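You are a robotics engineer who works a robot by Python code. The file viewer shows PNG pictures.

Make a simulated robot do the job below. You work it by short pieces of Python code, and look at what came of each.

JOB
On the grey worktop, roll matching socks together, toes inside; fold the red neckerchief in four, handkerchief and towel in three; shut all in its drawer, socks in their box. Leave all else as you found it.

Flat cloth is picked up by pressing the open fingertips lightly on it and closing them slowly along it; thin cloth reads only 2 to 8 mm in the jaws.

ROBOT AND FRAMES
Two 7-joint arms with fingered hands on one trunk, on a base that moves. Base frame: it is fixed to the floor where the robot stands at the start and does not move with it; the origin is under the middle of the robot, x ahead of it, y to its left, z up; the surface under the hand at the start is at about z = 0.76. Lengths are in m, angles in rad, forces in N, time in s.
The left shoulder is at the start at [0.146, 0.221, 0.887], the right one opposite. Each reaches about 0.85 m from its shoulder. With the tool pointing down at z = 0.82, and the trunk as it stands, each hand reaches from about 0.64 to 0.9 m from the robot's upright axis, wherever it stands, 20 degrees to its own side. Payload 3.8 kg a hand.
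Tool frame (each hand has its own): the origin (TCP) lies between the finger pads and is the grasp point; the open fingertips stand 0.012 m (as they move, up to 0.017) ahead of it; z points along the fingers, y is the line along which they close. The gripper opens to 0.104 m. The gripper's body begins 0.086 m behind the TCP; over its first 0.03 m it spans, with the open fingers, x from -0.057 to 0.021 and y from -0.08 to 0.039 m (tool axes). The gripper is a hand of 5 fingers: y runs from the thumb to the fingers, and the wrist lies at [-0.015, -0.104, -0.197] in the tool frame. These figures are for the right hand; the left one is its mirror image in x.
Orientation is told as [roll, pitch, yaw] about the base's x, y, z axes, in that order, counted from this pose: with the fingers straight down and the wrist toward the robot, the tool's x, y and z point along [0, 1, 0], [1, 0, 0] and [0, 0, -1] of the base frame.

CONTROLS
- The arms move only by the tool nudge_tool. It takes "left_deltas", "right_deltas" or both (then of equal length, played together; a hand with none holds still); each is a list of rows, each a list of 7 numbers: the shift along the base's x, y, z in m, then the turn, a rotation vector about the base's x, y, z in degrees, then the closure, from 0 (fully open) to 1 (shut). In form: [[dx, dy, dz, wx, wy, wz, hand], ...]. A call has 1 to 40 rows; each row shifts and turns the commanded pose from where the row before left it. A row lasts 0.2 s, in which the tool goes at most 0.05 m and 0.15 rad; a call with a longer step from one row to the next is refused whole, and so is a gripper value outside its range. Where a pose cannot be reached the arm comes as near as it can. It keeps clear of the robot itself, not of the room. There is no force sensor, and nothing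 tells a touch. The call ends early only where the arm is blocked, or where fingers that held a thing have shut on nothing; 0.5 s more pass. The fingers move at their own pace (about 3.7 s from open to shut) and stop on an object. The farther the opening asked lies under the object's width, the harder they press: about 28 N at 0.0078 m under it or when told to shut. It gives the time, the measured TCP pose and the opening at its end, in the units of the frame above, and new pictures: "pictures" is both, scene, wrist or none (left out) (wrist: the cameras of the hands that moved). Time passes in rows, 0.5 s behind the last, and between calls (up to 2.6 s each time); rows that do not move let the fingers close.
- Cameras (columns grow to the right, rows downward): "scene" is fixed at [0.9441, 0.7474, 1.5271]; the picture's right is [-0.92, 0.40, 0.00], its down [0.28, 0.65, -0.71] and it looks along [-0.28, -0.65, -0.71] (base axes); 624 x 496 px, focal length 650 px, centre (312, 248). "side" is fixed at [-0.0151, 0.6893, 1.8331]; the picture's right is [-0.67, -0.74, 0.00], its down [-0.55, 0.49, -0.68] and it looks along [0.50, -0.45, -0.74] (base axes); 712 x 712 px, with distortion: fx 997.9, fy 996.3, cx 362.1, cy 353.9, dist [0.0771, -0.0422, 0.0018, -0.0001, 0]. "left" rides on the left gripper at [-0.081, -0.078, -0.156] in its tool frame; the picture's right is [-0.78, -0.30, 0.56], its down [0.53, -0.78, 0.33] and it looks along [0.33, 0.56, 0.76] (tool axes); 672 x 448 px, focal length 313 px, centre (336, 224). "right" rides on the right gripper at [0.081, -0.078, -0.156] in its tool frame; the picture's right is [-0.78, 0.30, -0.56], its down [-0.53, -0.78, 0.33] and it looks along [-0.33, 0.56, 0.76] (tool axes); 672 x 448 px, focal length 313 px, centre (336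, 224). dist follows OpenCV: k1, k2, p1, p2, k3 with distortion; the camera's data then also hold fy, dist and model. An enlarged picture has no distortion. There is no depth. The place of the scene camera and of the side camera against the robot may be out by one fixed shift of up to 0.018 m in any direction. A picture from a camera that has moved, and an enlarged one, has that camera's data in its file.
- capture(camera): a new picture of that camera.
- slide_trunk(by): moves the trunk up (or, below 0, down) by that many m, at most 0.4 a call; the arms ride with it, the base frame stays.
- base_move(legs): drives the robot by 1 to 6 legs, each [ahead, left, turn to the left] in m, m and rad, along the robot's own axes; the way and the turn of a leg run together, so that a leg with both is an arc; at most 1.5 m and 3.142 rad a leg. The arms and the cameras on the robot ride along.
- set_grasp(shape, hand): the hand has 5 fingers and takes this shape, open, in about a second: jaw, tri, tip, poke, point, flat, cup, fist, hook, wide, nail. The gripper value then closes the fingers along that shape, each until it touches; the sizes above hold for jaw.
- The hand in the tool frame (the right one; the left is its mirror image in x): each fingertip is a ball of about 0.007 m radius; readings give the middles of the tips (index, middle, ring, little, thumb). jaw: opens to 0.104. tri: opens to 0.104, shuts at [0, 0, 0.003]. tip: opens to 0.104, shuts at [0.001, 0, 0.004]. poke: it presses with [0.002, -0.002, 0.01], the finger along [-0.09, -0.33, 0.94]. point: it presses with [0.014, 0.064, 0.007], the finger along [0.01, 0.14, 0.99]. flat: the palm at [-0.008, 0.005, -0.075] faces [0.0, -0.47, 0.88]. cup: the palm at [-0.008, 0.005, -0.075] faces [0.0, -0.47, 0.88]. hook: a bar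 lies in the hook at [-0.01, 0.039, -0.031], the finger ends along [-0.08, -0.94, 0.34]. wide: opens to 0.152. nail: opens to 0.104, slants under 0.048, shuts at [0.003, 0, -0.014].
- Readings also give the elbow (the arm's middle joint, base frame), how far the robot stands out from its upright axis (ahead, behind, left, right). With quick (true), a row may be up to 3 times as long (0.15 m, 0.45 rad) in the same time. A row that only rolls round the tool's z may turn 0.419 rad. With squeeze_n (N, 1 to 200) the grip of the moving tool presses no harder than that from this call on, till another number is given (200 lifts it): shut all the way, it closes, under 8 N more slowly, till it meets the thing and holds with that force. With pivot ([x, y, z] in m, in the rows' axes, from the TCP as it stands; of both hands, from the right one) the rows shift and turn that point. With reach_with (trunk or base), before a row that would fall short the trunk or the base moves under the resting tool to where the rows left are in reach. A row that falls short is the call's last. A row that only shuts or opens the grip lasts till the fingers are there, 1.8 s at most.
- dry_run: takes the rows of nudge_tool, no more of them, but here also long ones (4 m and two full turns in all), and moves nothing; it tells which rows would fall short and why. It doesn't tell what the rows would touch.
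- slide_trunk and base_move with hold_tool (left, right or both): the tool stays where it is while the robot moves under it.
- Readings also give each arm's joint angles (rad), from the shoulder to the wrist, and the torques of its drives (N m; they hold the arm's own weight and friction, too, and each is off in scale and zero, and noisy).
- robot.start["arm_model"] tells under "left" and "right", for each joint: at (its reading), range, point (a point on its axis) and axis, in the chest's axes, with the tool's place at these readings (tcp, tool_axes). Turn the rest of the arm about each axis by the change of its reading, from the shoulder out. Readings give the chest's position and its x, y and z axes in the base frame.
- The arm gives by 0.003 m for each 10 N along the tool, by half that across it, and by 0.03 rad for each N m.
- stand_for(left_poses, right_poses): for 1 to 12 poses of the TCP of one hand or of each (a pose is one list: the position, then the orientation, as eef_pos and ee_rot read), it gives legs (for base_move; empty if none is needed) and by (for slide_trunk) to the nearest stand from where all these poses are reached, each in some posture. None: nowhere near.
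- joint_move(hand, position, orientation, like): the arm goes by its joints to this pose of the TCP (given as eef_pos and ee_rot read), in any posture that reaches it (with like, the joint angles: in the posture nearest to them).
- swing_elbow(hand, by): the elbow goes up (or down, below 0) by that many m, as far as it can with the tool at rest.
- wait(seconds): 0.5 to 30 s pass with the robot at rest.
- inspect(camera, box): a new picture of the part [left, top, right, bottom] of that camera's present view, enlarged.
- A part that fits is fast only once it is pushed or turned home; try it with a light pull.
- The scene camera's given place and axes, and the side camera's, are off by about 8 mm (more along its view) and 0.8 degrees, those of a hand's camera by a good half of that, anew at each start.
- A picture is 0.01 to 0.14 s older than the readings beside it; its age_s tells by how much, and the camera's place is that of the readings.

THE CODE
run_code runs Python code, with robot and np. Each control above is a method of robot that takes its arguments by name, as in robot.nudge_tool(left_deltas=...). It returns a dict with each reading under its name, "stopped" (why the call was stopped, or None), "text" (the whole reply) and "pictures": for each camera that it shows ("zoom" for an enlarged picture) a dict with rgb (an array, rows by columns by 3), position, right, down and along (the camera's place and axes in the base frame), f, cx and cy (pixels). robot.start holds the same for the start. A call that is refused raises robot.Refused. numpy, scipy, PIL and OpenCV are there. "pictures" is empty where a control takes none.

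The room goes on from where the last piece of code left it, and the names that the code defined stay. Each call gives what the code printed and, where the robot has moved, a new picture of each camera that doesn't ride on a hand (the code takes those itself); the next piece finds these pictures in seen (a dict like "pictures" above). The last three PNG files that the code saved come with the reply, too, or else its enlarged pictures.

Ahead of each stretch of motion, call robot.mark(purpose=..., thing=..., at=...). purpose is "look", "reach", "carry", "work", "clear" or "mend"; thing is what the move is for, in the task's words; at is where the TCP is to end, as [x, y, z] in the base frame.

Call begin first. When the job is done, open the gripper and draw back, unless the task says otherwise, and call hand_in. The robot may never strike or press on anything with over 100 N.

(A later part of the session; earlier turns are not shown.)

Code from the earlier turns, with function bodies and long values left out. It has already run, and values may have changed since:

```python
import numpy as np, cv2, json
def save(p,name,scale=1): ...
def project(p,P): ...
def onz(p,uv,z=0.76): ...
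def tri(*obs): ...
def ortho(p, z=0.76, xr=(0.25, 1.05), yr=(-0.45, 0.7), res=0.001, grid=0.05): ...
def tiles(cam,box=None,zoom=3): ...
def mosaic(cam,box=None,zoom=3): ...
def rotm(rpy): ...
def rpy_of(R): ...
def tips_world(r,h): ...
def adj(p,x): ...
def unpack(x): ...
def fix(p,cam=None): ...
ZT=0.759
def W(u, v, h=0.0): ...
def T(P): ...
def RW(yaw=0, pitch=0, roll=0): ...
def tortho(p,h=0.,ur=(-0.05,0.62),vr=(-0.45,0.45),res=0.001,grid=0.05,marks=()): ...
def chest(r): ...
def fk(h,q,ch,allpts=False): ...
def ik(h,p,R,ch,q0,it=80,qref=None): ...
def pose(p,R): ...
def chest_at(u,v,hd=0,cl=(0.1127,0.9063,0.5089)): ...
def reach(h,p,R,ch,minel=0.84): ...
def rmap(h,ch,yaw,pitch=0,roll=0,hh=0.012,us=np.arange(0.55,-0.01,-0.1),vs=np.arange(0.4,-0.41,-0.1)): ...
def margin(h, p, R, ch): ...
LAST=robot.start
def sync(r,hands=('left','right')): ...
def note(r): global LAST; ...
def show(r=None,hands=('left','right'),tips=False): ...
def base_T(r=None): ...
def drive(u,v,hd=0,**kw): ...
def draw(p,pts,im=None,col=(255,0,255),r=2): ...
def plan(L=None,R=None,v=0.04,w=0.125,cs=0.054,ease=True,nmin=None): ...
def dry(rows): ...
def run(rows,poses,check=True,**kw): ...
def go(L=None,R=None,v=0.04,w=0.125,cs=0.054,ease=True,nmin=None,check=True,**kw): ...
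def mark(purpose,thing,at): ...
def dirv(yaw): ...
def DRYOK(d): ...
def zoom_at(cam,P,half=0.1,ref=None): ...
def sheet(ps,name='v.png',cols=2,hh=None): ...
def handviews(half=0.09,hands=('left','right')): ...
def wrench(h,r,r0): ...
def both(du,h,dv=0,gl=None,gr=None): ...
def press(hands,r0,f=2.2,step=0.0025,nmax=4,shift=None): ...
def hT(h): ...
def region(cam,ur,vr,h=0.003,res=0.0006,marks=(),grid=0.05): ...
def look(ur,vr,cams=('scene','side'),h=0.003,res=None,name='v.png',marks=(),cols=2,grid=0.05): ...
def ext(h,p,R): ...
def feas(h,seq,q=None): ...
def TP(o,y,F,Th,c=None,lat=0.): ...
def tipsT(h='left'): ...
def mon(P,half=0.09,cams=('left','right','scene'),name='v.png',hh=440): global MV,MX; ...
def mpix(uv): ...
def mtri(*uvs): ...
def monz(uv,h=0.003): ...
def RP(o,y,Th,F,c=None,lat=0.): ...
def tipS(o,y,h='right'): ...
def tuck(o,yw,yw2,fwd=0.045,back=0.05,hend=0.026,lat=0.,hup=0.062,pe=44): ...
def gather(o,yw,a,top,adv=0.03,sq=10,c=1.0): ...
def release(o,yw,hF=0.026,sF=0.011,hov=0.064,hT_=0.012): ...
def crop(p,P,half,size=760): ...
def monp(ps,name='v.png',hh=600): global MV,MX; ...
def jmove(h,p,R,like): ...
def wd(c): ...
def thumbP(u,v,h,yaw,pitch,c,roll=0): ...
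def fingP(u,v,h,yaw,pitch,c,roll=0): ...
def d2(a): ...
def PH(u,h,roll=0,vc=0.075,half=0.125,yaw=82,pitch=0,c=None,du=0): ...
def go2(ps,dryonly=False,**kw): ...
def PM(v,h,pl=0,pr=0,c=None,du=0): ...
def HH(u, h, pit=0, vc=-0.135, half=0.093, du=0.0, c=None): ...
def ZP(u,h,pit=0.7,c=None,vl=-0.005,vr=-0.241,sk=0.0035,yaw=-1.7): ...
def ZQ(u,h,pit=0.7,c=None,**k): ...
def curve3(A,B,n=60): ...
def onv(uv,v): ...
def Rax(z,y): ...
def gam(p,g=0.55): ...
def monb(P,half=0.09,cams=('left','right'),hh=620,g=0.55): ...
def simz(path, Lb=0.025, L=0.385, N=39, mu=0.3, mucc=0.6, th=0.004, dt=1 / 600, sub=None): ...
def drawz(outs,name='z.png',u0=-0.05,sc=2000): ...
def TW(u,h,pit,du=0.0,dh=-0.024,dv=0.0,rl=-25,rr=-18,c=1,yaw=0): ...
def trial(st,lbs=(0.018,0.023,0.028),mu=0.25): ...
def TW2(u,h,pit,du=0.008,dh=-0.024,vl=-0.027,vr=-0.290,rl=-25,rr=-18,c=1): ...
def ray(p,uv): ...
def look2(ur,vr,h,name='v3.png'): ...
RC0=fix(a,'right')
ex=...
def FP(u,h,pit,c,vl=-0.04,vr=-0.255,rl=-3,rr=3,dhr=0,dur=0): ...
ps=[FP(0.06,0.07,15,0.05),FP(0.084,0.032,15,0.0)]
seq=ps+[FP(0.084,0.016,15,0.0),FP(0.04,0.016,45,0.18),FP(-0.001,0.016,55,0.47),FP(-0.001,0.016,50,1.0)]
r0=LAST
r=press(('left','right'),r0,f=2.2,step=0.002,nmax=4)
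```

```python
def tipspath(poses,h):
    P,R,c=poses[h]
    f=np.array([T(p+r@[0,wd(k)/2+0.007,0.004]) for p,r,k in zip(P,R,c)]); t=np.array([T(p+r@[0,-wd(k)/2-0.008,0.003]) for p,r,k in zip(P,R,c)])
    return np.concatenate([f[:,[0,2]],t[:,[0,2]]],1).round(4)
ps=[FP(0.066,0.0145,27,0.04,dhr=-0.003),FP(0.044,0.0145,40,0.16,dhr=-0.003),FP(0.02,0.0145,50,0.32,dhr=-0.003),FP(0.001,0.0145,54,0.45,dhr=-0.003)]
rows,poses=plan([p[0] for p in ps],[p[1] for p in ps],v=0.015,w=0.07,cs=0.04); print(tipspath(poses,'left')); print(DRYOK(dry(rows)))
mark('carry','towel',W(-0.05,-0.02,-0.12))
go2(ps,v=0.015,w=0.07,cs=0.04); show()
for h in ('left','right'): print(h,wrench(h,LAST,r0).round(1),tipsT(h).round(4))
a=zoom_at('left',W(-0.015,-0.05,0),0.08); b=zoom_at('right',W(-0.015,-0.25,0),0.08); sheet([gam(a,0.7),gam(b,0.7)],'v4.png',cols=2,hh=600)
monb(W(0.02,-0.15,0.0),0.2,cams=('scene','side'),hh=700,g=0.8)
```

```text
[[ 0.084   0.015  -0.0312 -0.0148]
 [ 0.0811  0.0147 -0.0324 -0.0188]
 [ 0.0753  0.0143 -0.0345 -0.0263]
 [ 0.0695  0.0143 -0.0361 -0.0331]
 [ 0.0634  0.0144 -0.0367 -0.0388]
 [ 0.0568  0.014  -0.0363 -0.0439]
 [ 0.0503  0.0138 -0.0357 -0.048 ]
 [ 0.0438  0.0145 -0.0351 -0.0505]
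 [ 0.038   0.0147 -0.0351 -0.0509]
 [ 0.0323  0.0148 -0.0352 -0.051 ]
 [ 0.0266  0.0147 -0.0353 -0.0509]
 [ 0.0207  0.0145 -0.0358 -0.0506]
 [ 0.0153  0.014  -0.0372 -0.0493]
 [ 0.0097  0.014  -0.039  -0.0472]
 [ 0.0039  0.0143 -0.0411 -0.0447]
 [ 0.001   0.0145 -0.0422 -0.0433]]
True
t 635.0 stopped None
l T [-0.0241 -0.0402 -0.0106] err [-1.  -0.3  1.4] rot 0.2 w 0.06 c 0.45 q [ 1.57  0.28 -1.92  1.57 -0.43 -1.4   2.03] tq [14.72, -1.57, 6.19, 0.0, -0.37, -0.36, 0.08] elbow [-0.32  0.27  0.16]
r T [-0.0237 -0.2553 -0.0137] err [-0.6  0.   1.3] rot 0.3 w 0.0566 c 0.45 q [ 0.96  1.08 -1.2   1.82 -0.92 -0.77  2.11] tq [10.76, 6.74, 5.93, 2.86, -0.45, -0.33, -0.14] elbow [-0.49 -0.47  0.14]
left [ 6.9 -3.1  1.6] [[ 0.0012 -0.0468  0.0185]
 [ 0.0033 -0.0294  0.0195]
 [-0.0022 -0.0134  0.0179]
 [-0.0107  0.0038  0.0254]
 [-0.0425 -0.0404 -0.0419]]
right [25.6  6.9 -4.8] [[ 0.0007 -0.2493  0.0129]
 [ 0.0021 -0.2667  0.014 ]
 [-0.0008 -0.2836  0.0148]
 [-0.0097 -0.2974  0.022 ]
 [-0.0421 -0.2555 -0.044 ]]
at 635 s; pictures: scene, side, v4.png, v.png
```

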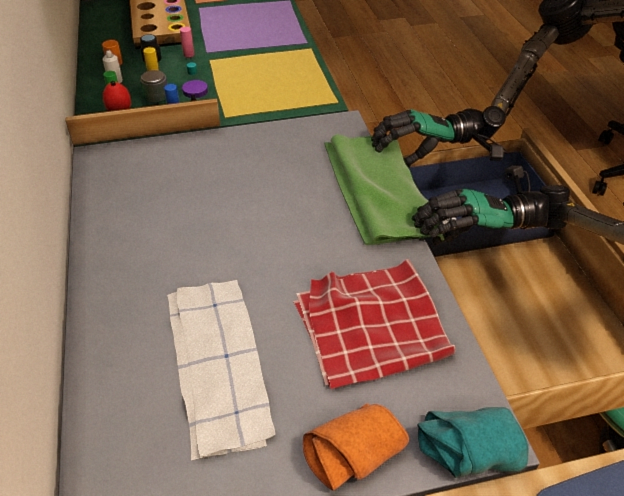

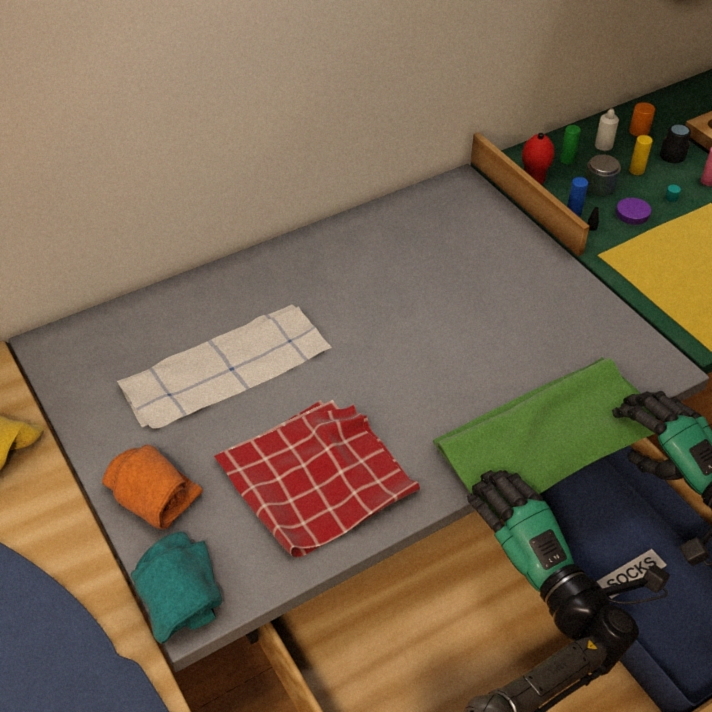

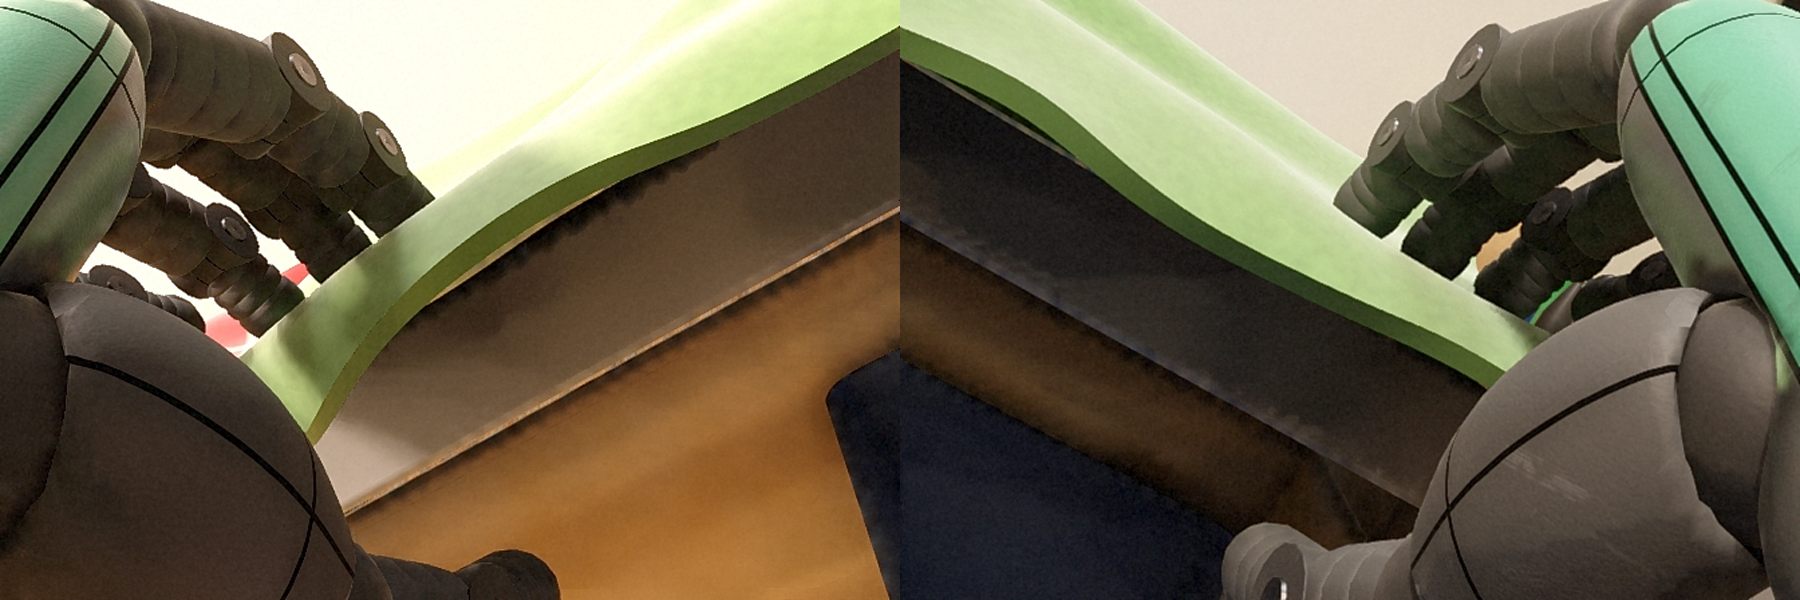

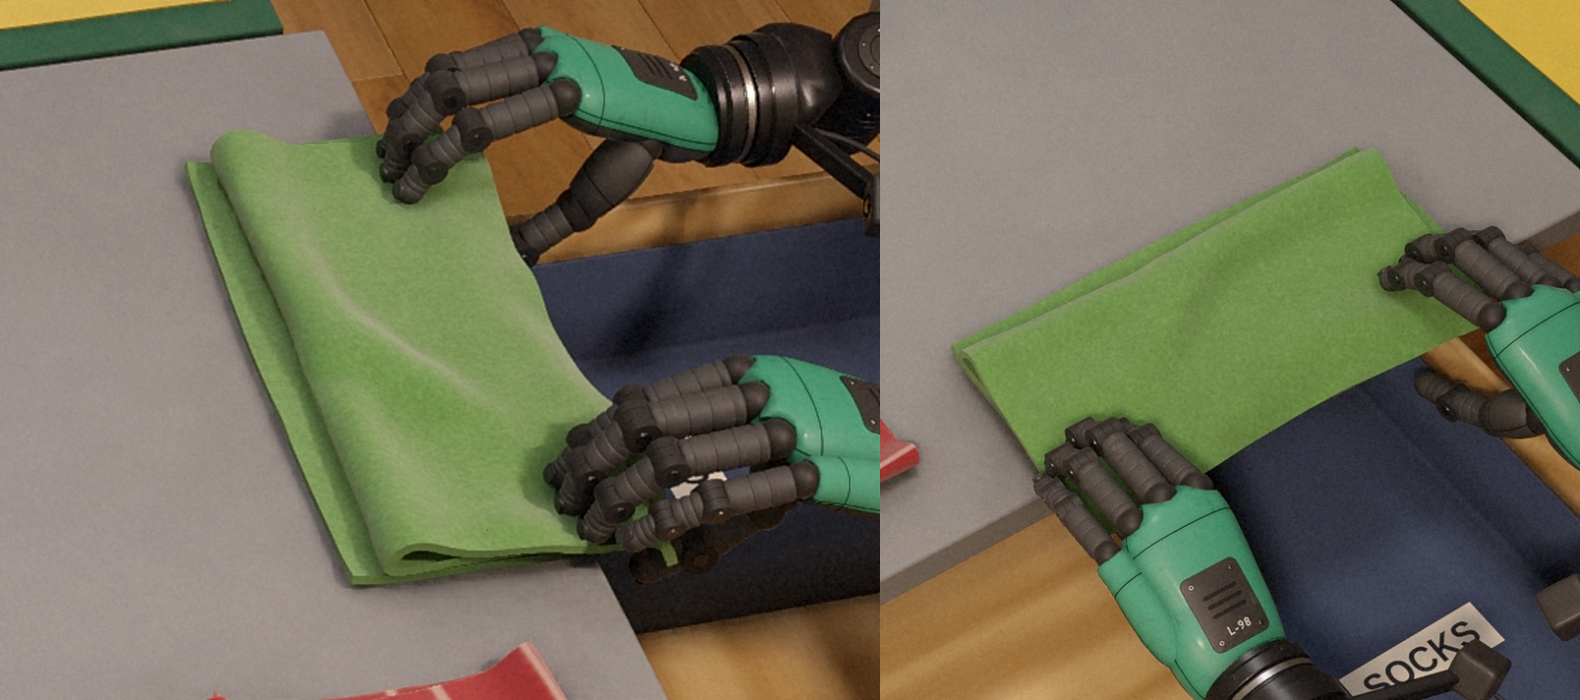

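```python
ps=[FP(-0.002,0.0155,50,0.70,dhr=-0.002),FP(-0.004,0.017,43,0.88,dhr=-0.002),FP(-0.007,0.016,42,1.0,dhr=-0.002)]
go2(ps,v=0.015,w=0.07,cs=0.05,squeeze_n=14)
r=robot.wait(seconds=0.5); note(r); show()
for h in ('left','right'): print(h,tipsT(h).round(4))
a=zoom_at('left',W(-0.015,-0.05,0),0.08); b=zoom_at('right',W(-0.015,-0.25,0),0.08); sheet([gam(a,0.7),gam(b,0.7)],'v4.png',cols=2,hh=600)
monb(W(0.02,-0.15,0.0),0.2,cams=('scene','side'),hh=700,g=0.8)
```

```text
t 638.6 stopped None
l T [-0.0159 -0.0398  0.0167] err [-1.   0.2  2.4] rot 0.3 w 0.0 c 1.00 q [ 1.66  0.34 -1.81  1.65 -0.12 -1.29  1.86] tq [15.05, -0.55, 6.42, -0.12, -0.3, -0.23, 0.03] elbow [-0.31  0.29  0.19]
r T [-0.016  -0.2548  0.0137] err [-1.   0.6  1.4] rot 0.6 w 0.0 c 1.00 q [ 1.13  1.14 -1.21  1.9  -0.35 -0.69  1.71] tq [10.75, 5.83, 6.52, 1.95, -0.42, -0.18, -0.13] elbow [-0.48 -0.48  0.17]
left [[-0.0079 -0.0474  0.0179]
 [-0.005  -0.0291  0.0179]
 [-0.0141 -0.012   0.0153]
 [-0.0205  0.0025  0.0251]
 [-0.0215 -0.0399  0.0066]]
right [[-0.0084 -0.249   0.0132]
 [-0.0069 -0.2667  0.0141]
 [-0.0136 -0.2824  0.0142]
 [-0.0222 -0.2977  0.0214]
 [-0.0226 -0.2545  0.0027]]
at 639 s; pictures: scene, side, v4.png, v.png
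```

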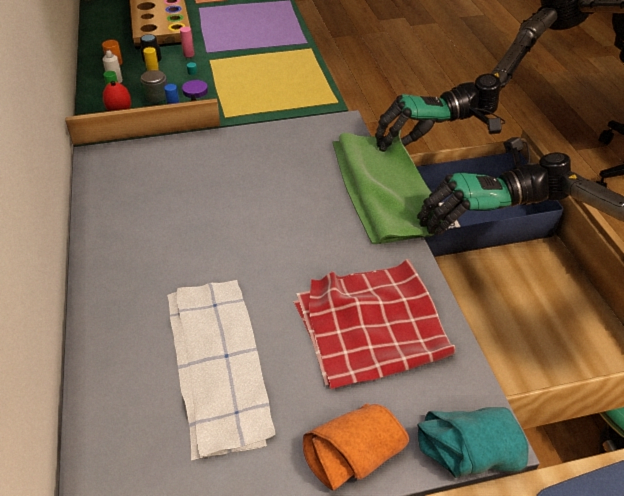

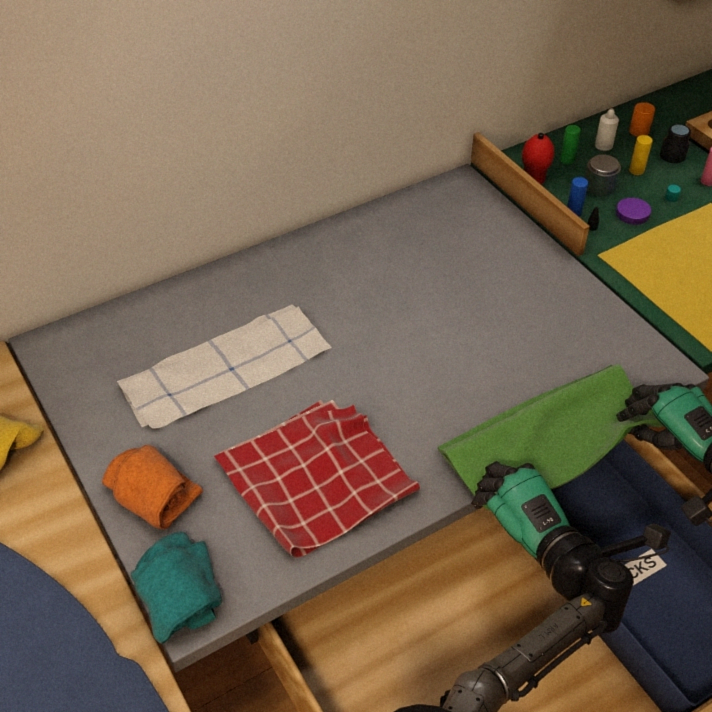

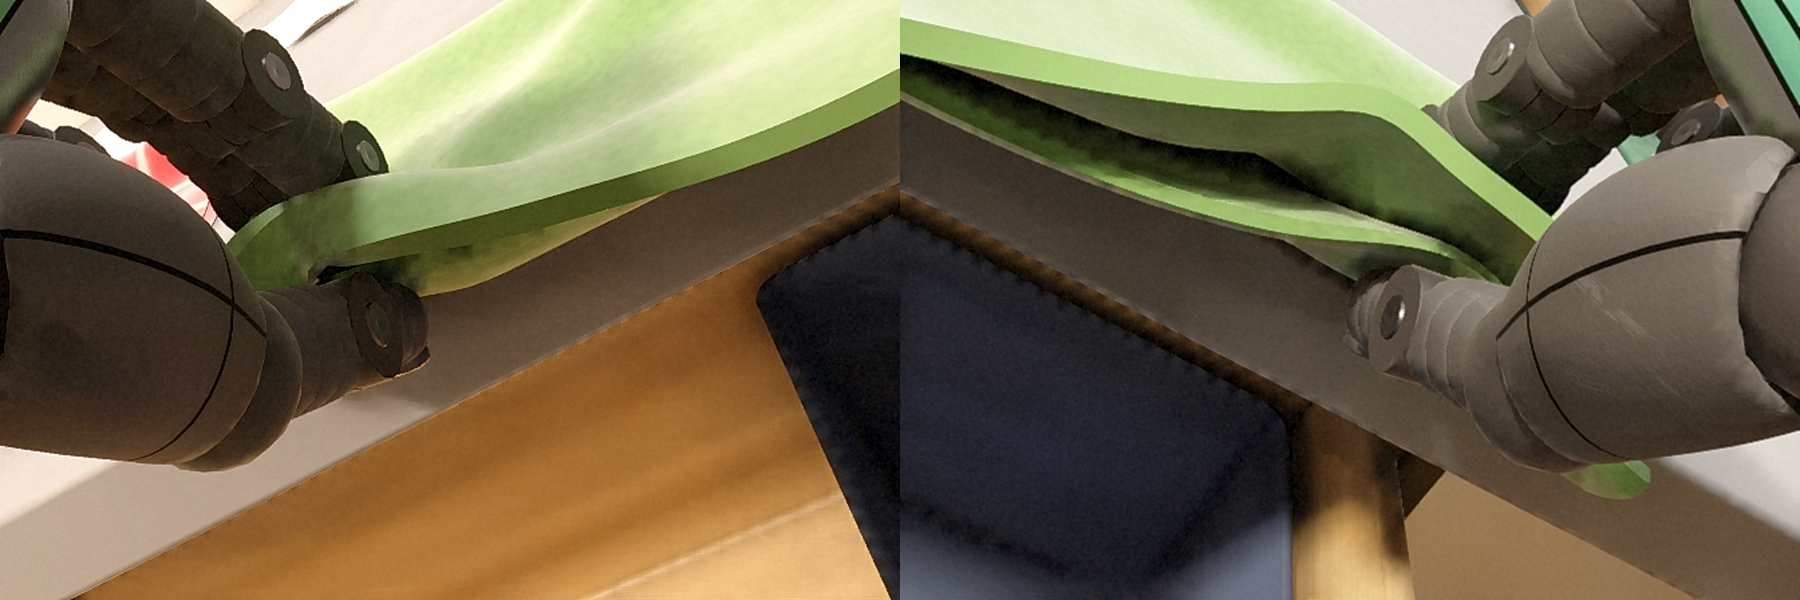

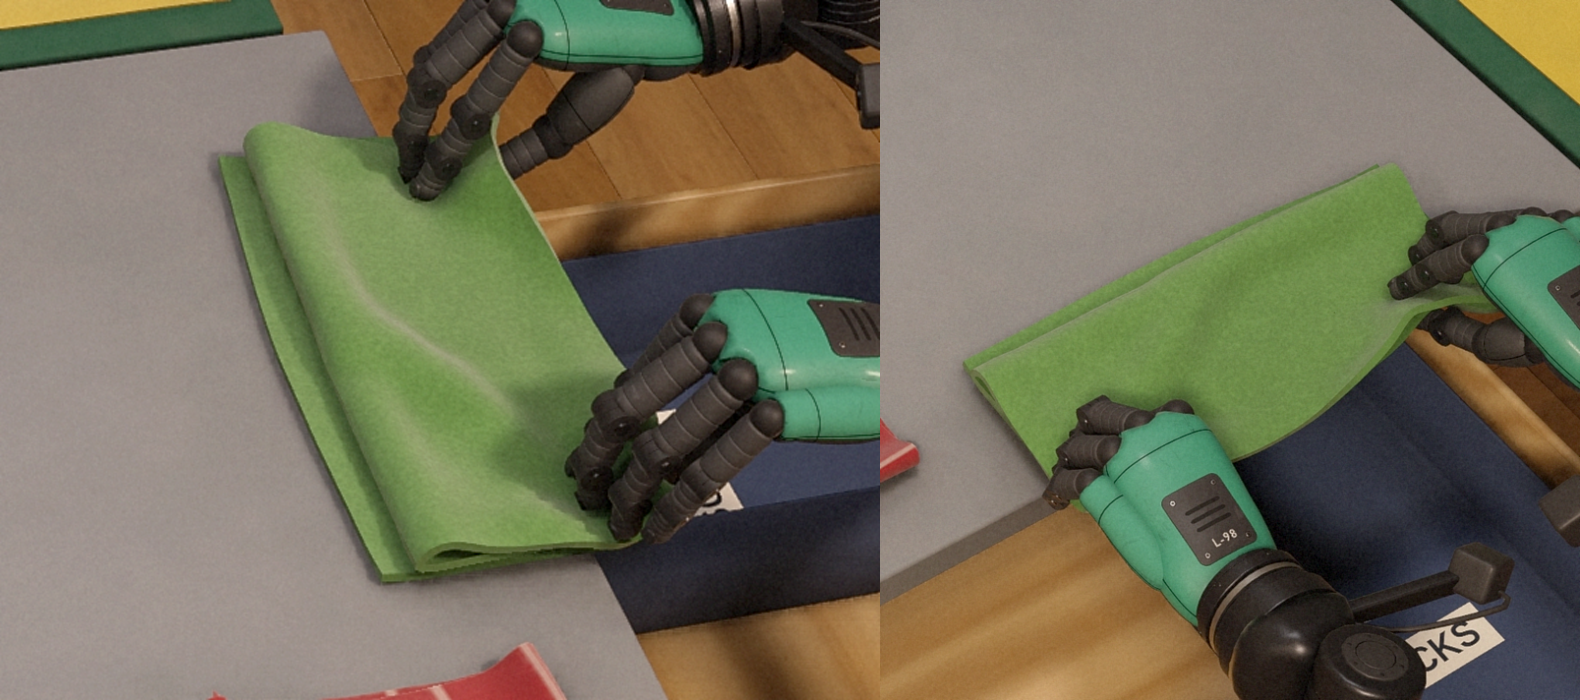

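```python
def CP(u,h,pit,dv=0.0,c=1.0,vl=-0.04,vr=-0.255,rl=-3,rr=3,dhr=0,dur=0,sp=0.0):
    return ((W(u,vl+dv+sp,h),RW(0,pit,rl),c),(W(u+dur,vr+dv-sp,h+dhr),RW(0,pit,rr),c))
ps=[CP(-0.03,0.045,42),CP(-0.075,0.085,40),CP(-0.10,0.095,38,dv=0.02)]
go2(ps,dryonly=True); go2(ps,v=0.022); show()
monb(W(-0.06,-0.12,0.03),0.22,cams=('scene','side'),hh=700,g=0.8)
a=robot.capture(camera='left')['pictures']['left']; b=robot.capture(camera='right')['pictures']['right']
sheet([gam(a,0.7),gam(b,0.7)],'v4.png',cols=2,hh=620)
```

```text
5 True 
t 640.6 stopped None
l T [-0.1006 -0.0195  0.0955] err [-0.5  0.6  0.5] rot 0.4 w 0.0 c 1.00 q [ 1.78  0.5  -1.7   2.09  0.09 -1.54  1.73] tq [16.2, -0.76, 8.45, -0.49, -0.88, -0.35, 0.07] elbow [-0.32  0.33  0.23]
r T [-0.1009 -0.2353  0.0949] err [-0.9 -0.2 -0.1] rot 0.2 w 0.0 c 1.00 q [ 1.22  1.39 -1.15  2.34  0.03 -0.89  1.51] tq [9.71, 4.85, 7.27, 0.92, -0.95, -0.03, -0.14] elbow [-0.52 -0.5   0.22]
at 642 s; pictures: scene, side, v.png, v4.png
```

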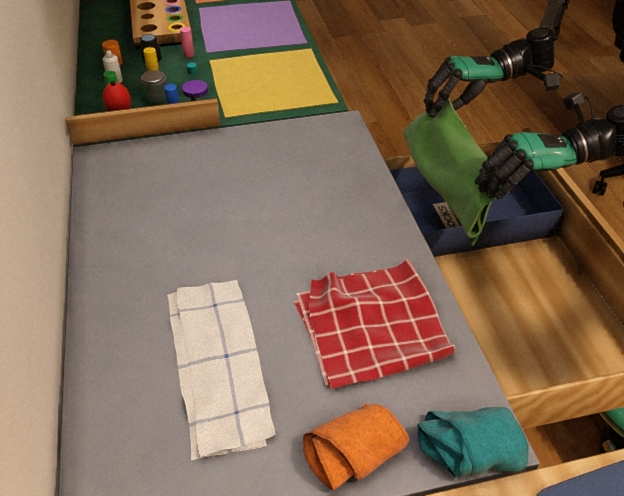

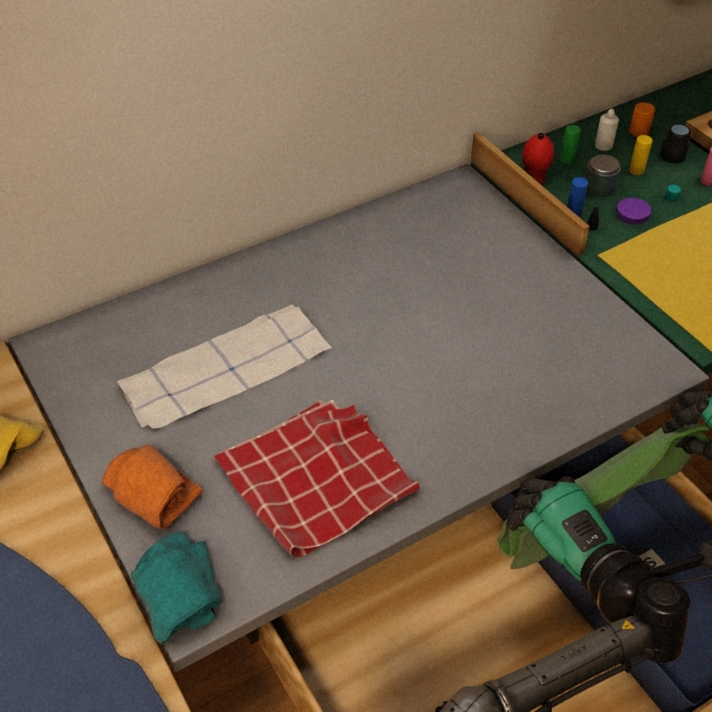

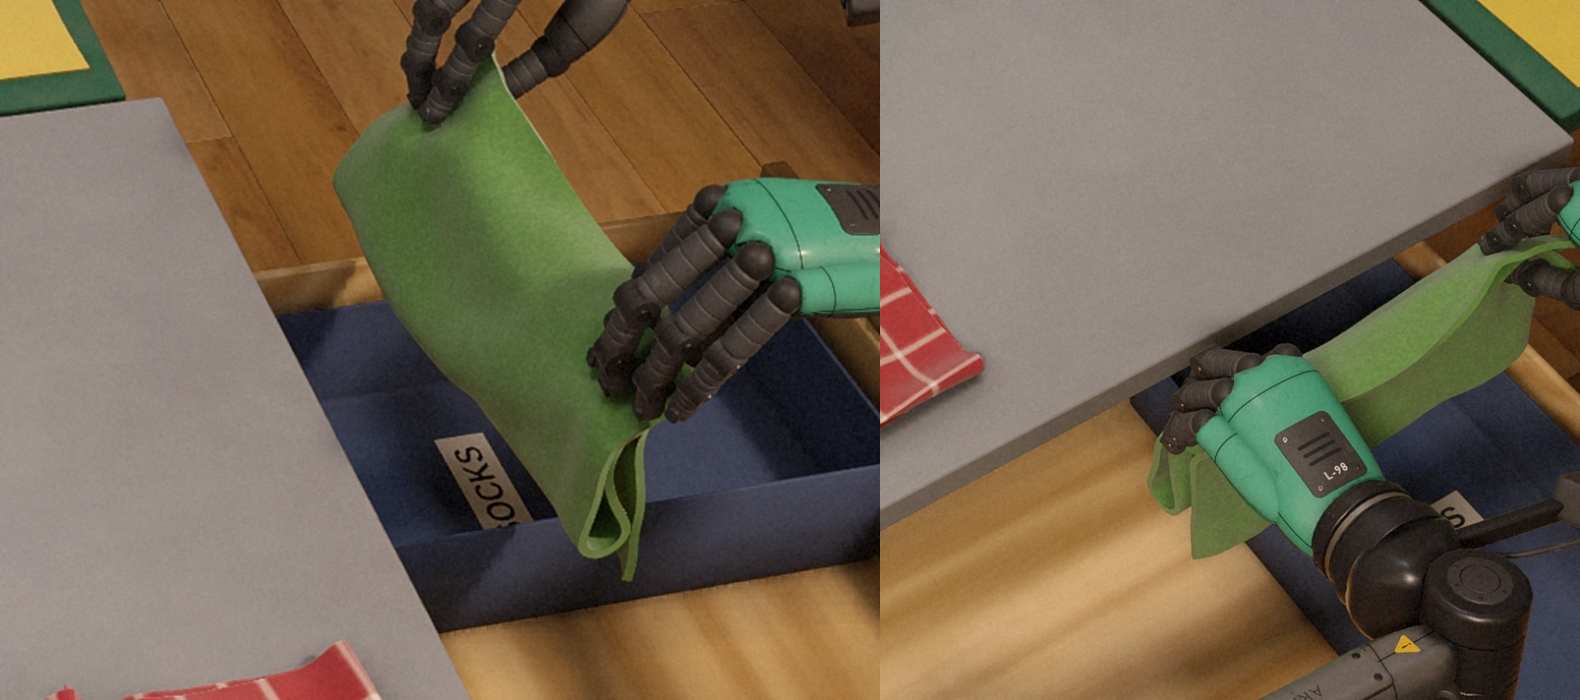

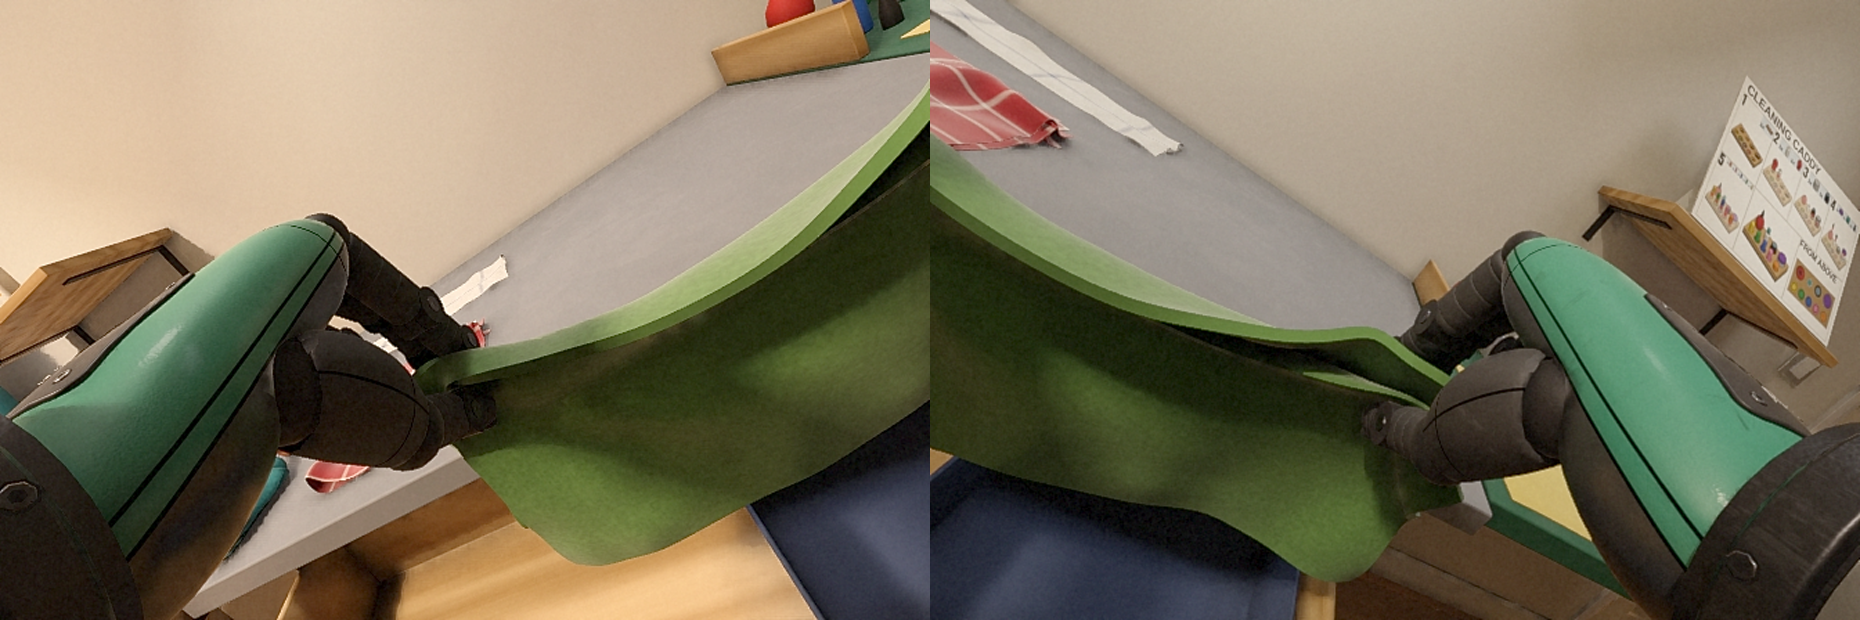

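```python
DV=0.243
ps=[CP(-0.09,0.09,32,dv=0.13,rl=-1,rr=1),CP(-0.065,0.06,30,dv=0.225,rl=0,rr=0),CP(-0.05,-0.015,33,dv=DV,rl=0,rr=0)]
land=[CP(-0.068,-0.045,33,dv=DV,rl=0,rr=0),CP(-0.11,-0.08,26,dv=DV,rl=0,rr=0),CP(-0.15,-0.112,18,dv=DV,rl=0,rr=0)]
go2(ps+land,dryonly=True)
go2(ps,v=0.03); show()
monb(W(-0.05,0.09,-0.08),0.22,cams=('scene','side'),hh=700,g=0.8)
a=robot.capture(camera='left')['pictures']['left']; b=robot.capture(camera='right')['pictures']['right']
sheet([gam(a,0.7),gam(b,0.7)],'v4.png',cols=2,hh=620)
```

```text
12 True 
t 646.6 stopped None
l T [-0.0503  0.2031 -0.0147] err [-0.3  0.1  0.3] rot 0.2 w 0.0 c 1.00 q [ 1.62  1.08 -1.78  2.02 -0.12 -0.95  1.74] tq [13.8, 1.03, 8.26, 0.03, -0.73, -0.38, 0.07] elbow [-0.43  0.46  0.21]
r T [-0.0499 -0.012  -0.0144] err [ 0.1 -0.   0.6] rot 0.1 w 0.0 c 1.00 q [ 1.3   0.49 -1.43  1.81 -0.17 -1.3   1.49] tq [14.62, -0.61, 7.04, 3.08, -1.26, 0.07, -0.08] elbow [-0.36 -0.33  0.12]
at 647 s; pictures: scene, side, v.png, v4.png
```

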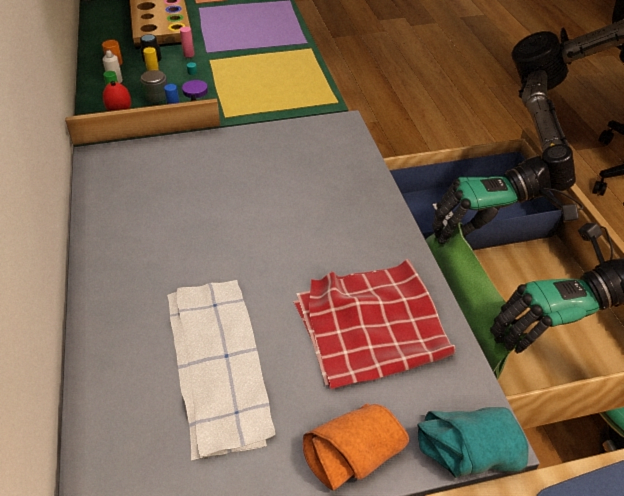

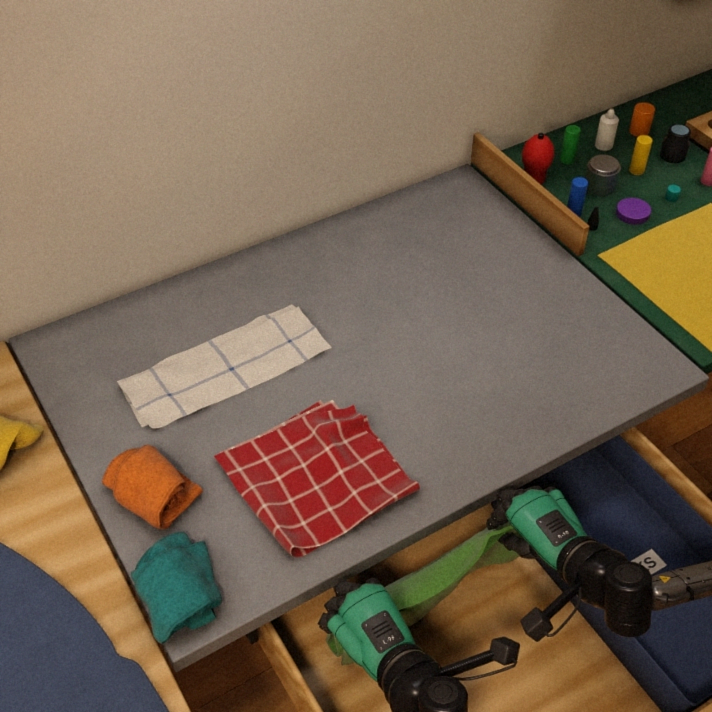

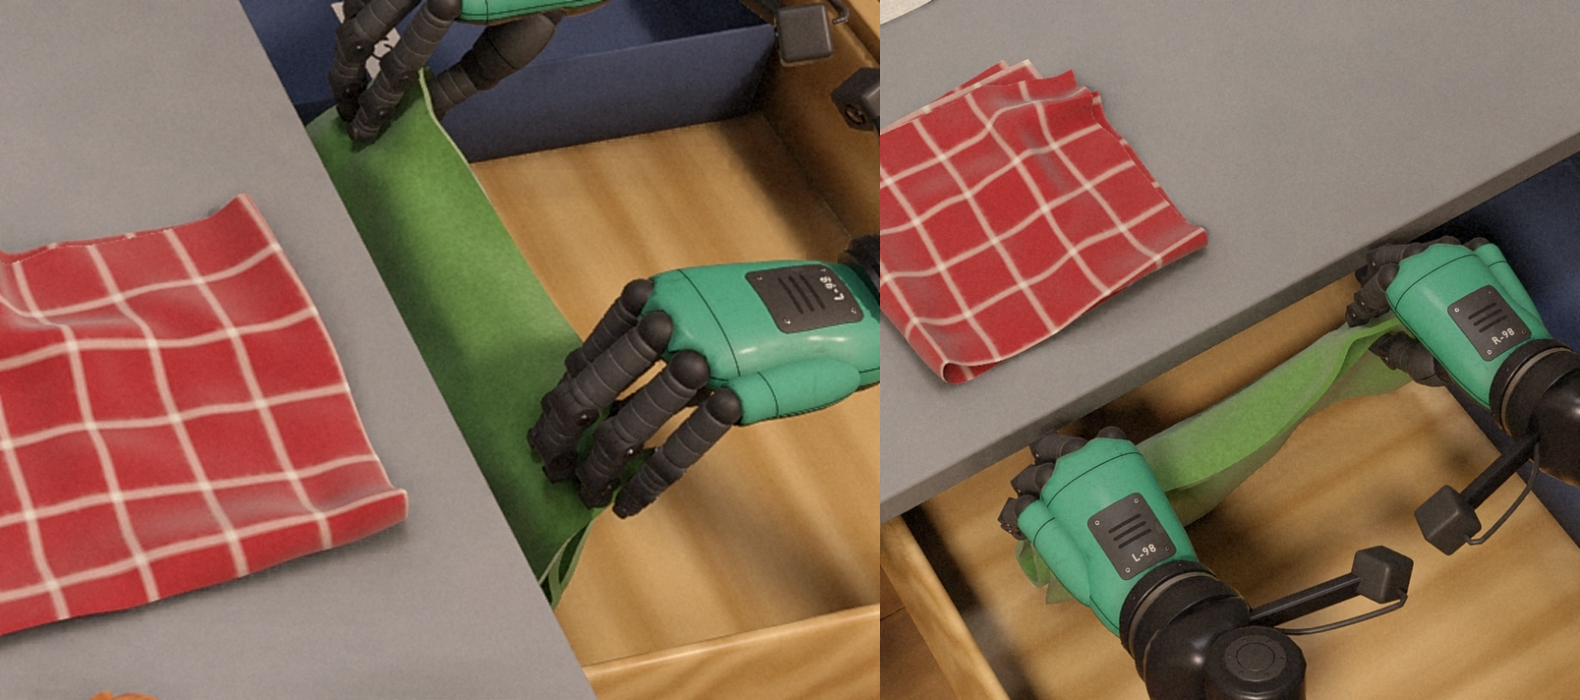

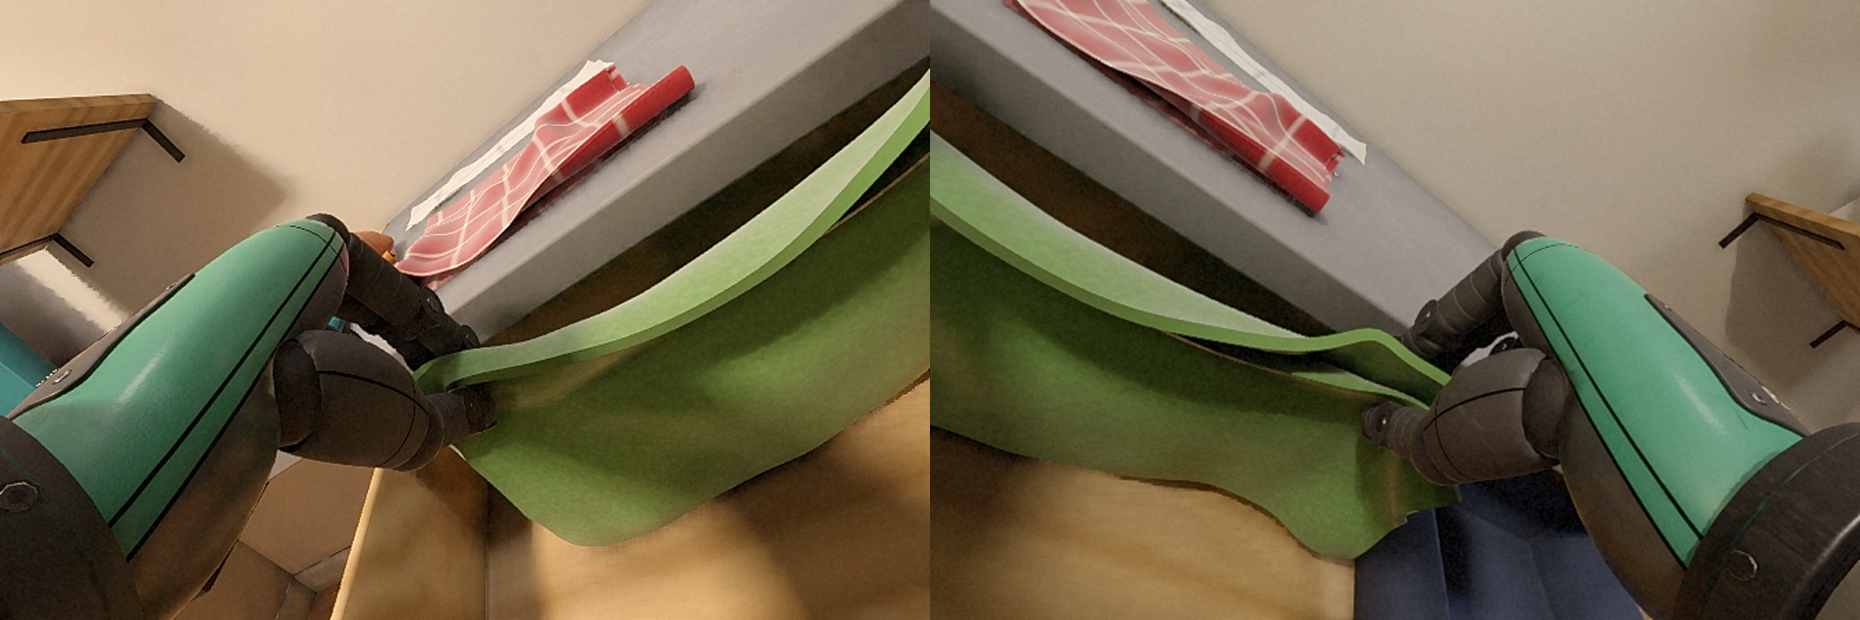

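```python
r=robot.swing_elbow(hand='right',by=0.10); note(r); r0=LAST
go2(land,v=0.022); show()
monb(W(-0.10,0.09,-0.13),0.22,cams=('scene','side'),hh=700,g=0.8)
a=robot.capture(camera='left')['pictures']['left']; b=robot.capture(camera='right')['pictures']['right']
sheet([gam(a,0.7),gam(b,0.7)],'v4.png',cols=2,hh=620)
```

```text
t 650.7 stopped None
l T [-0.1507  0.2029 -0.1122] err [-0.7  0.  -0.2] rot 0.3 w 0.0 c 1.00 q [ 1.5   1.14 -1.88  2.14 -0.07 -1.    1.74] tq [11.38, 1.56, 6.65, 0.92, -0.76, -0.23, 0.1] elbow [-0.45  0.47  0.2 ]
r T [-0.1507 -0.0121 -0.1119] err [-0.7  0.   0.1] rot 0.2 w 0.0 c 1.00 q [ 1.61  0.46 -1.97  1.93  0.16 -1.38  1.9 ] tq [14.2, -0.43, 6.4, 1.55, -0.95, -0.37, -0.11] elbow [-0.33 -0.33  0.18]
at 651 s; pictures: scene, side, v.png, v4.png
```

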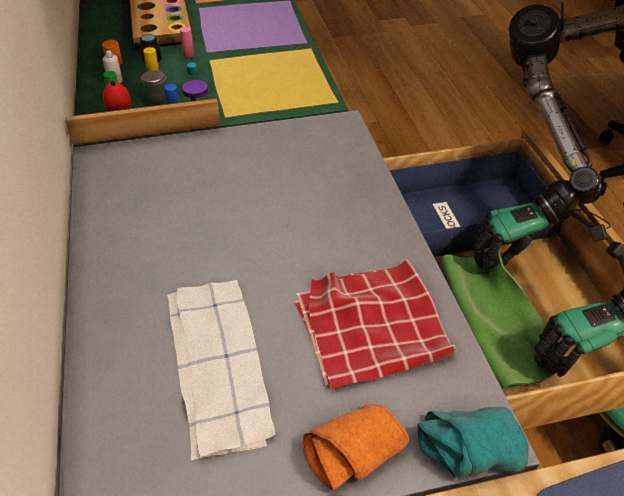

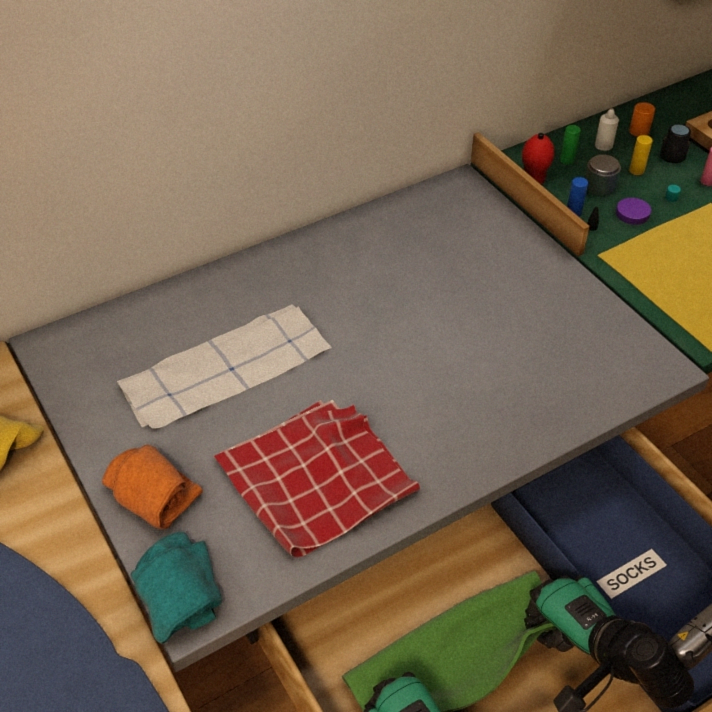

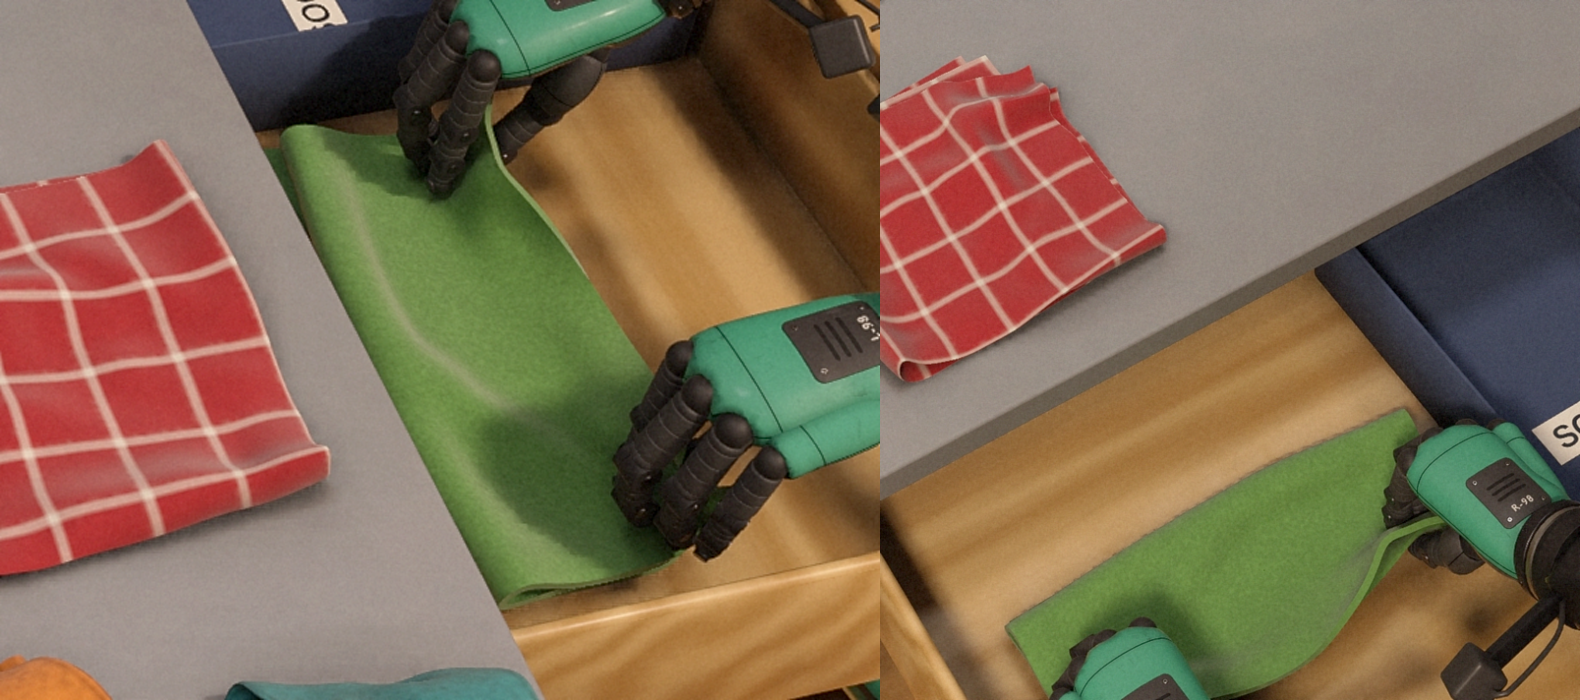

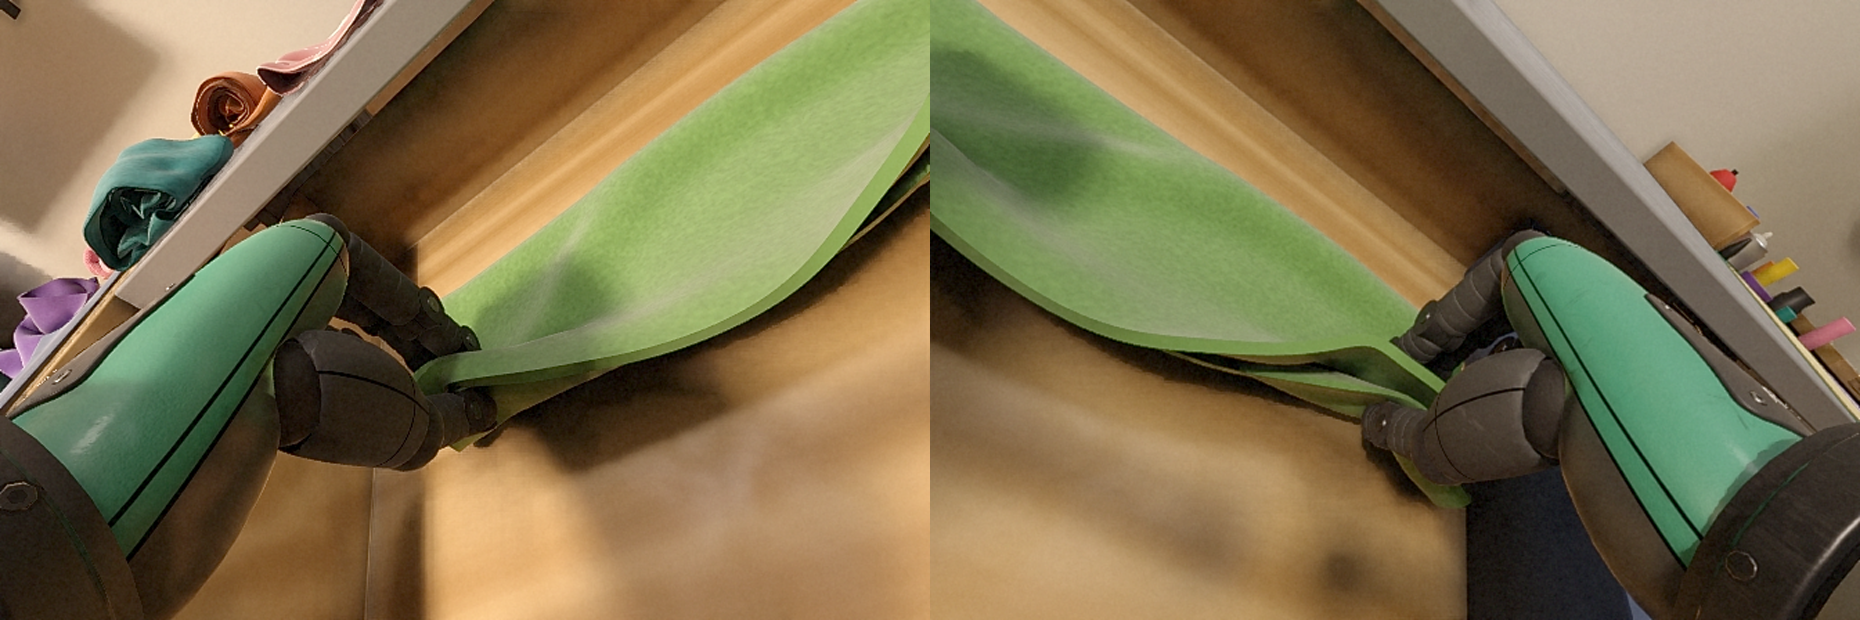

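```python
print('crease2 right',mtri((290,128),(1412,412)),' hem right',mtri((266,150),(1404,408)))
print('crease 2 left',mtri((503,600),(1010,632)))
La,Rb=fix(a,'left'),fix(b,'right'); k=448/620
# box foot line seen by the right hand camera and the scene camera
res=[tri((Rb,((1467-930)*k,y*k)),mpix((255+t*(690-255),133+t*(57-133)))) for y in (560,) for t in np.linspace(0,1,200)]
i=np.argmin([max(r[1]) for r in res]); print('box foot',T(res[i][0]).round(4),res[i][1])
for h in ('left','right'): print(h,tipsT(h).round(4))
```

```text
crease2 right (array([-0.0795, -0.0683, -0.121 ]), [0.0005, 0.0005])  hem right (array([-0.0686, -0.072 , -0.1376]), [0.002, 0.002])
crease 2 left (array([-0.0671,  0.2308, -0.1313]), [0.0004, 0.0004])
box foot [-0.1834 -0.0889 -0.1439] [0.0, 0.0]
left [[-0.1436  0.1959 -0.1157]
 [-0.1412  0.2143 -0.1149]
 [-0.1502  0.2298 -0.113 ]
 [-0.1522  0.2446 -0.1004]
 [-0.1603  0.2025 -0.1194]]
right [[-0.1439 -0.0066 -0.1157]
 [-0.1439 -0.0229 -0.1146]
 [-0.1506 -0.04   -0.1125]
 [-0.1541 -0.0544 -0.1003]
 [-0.1617 -0.0119 -0.1204]]
at 651 s; pictures: none, as the robot has not moved
```

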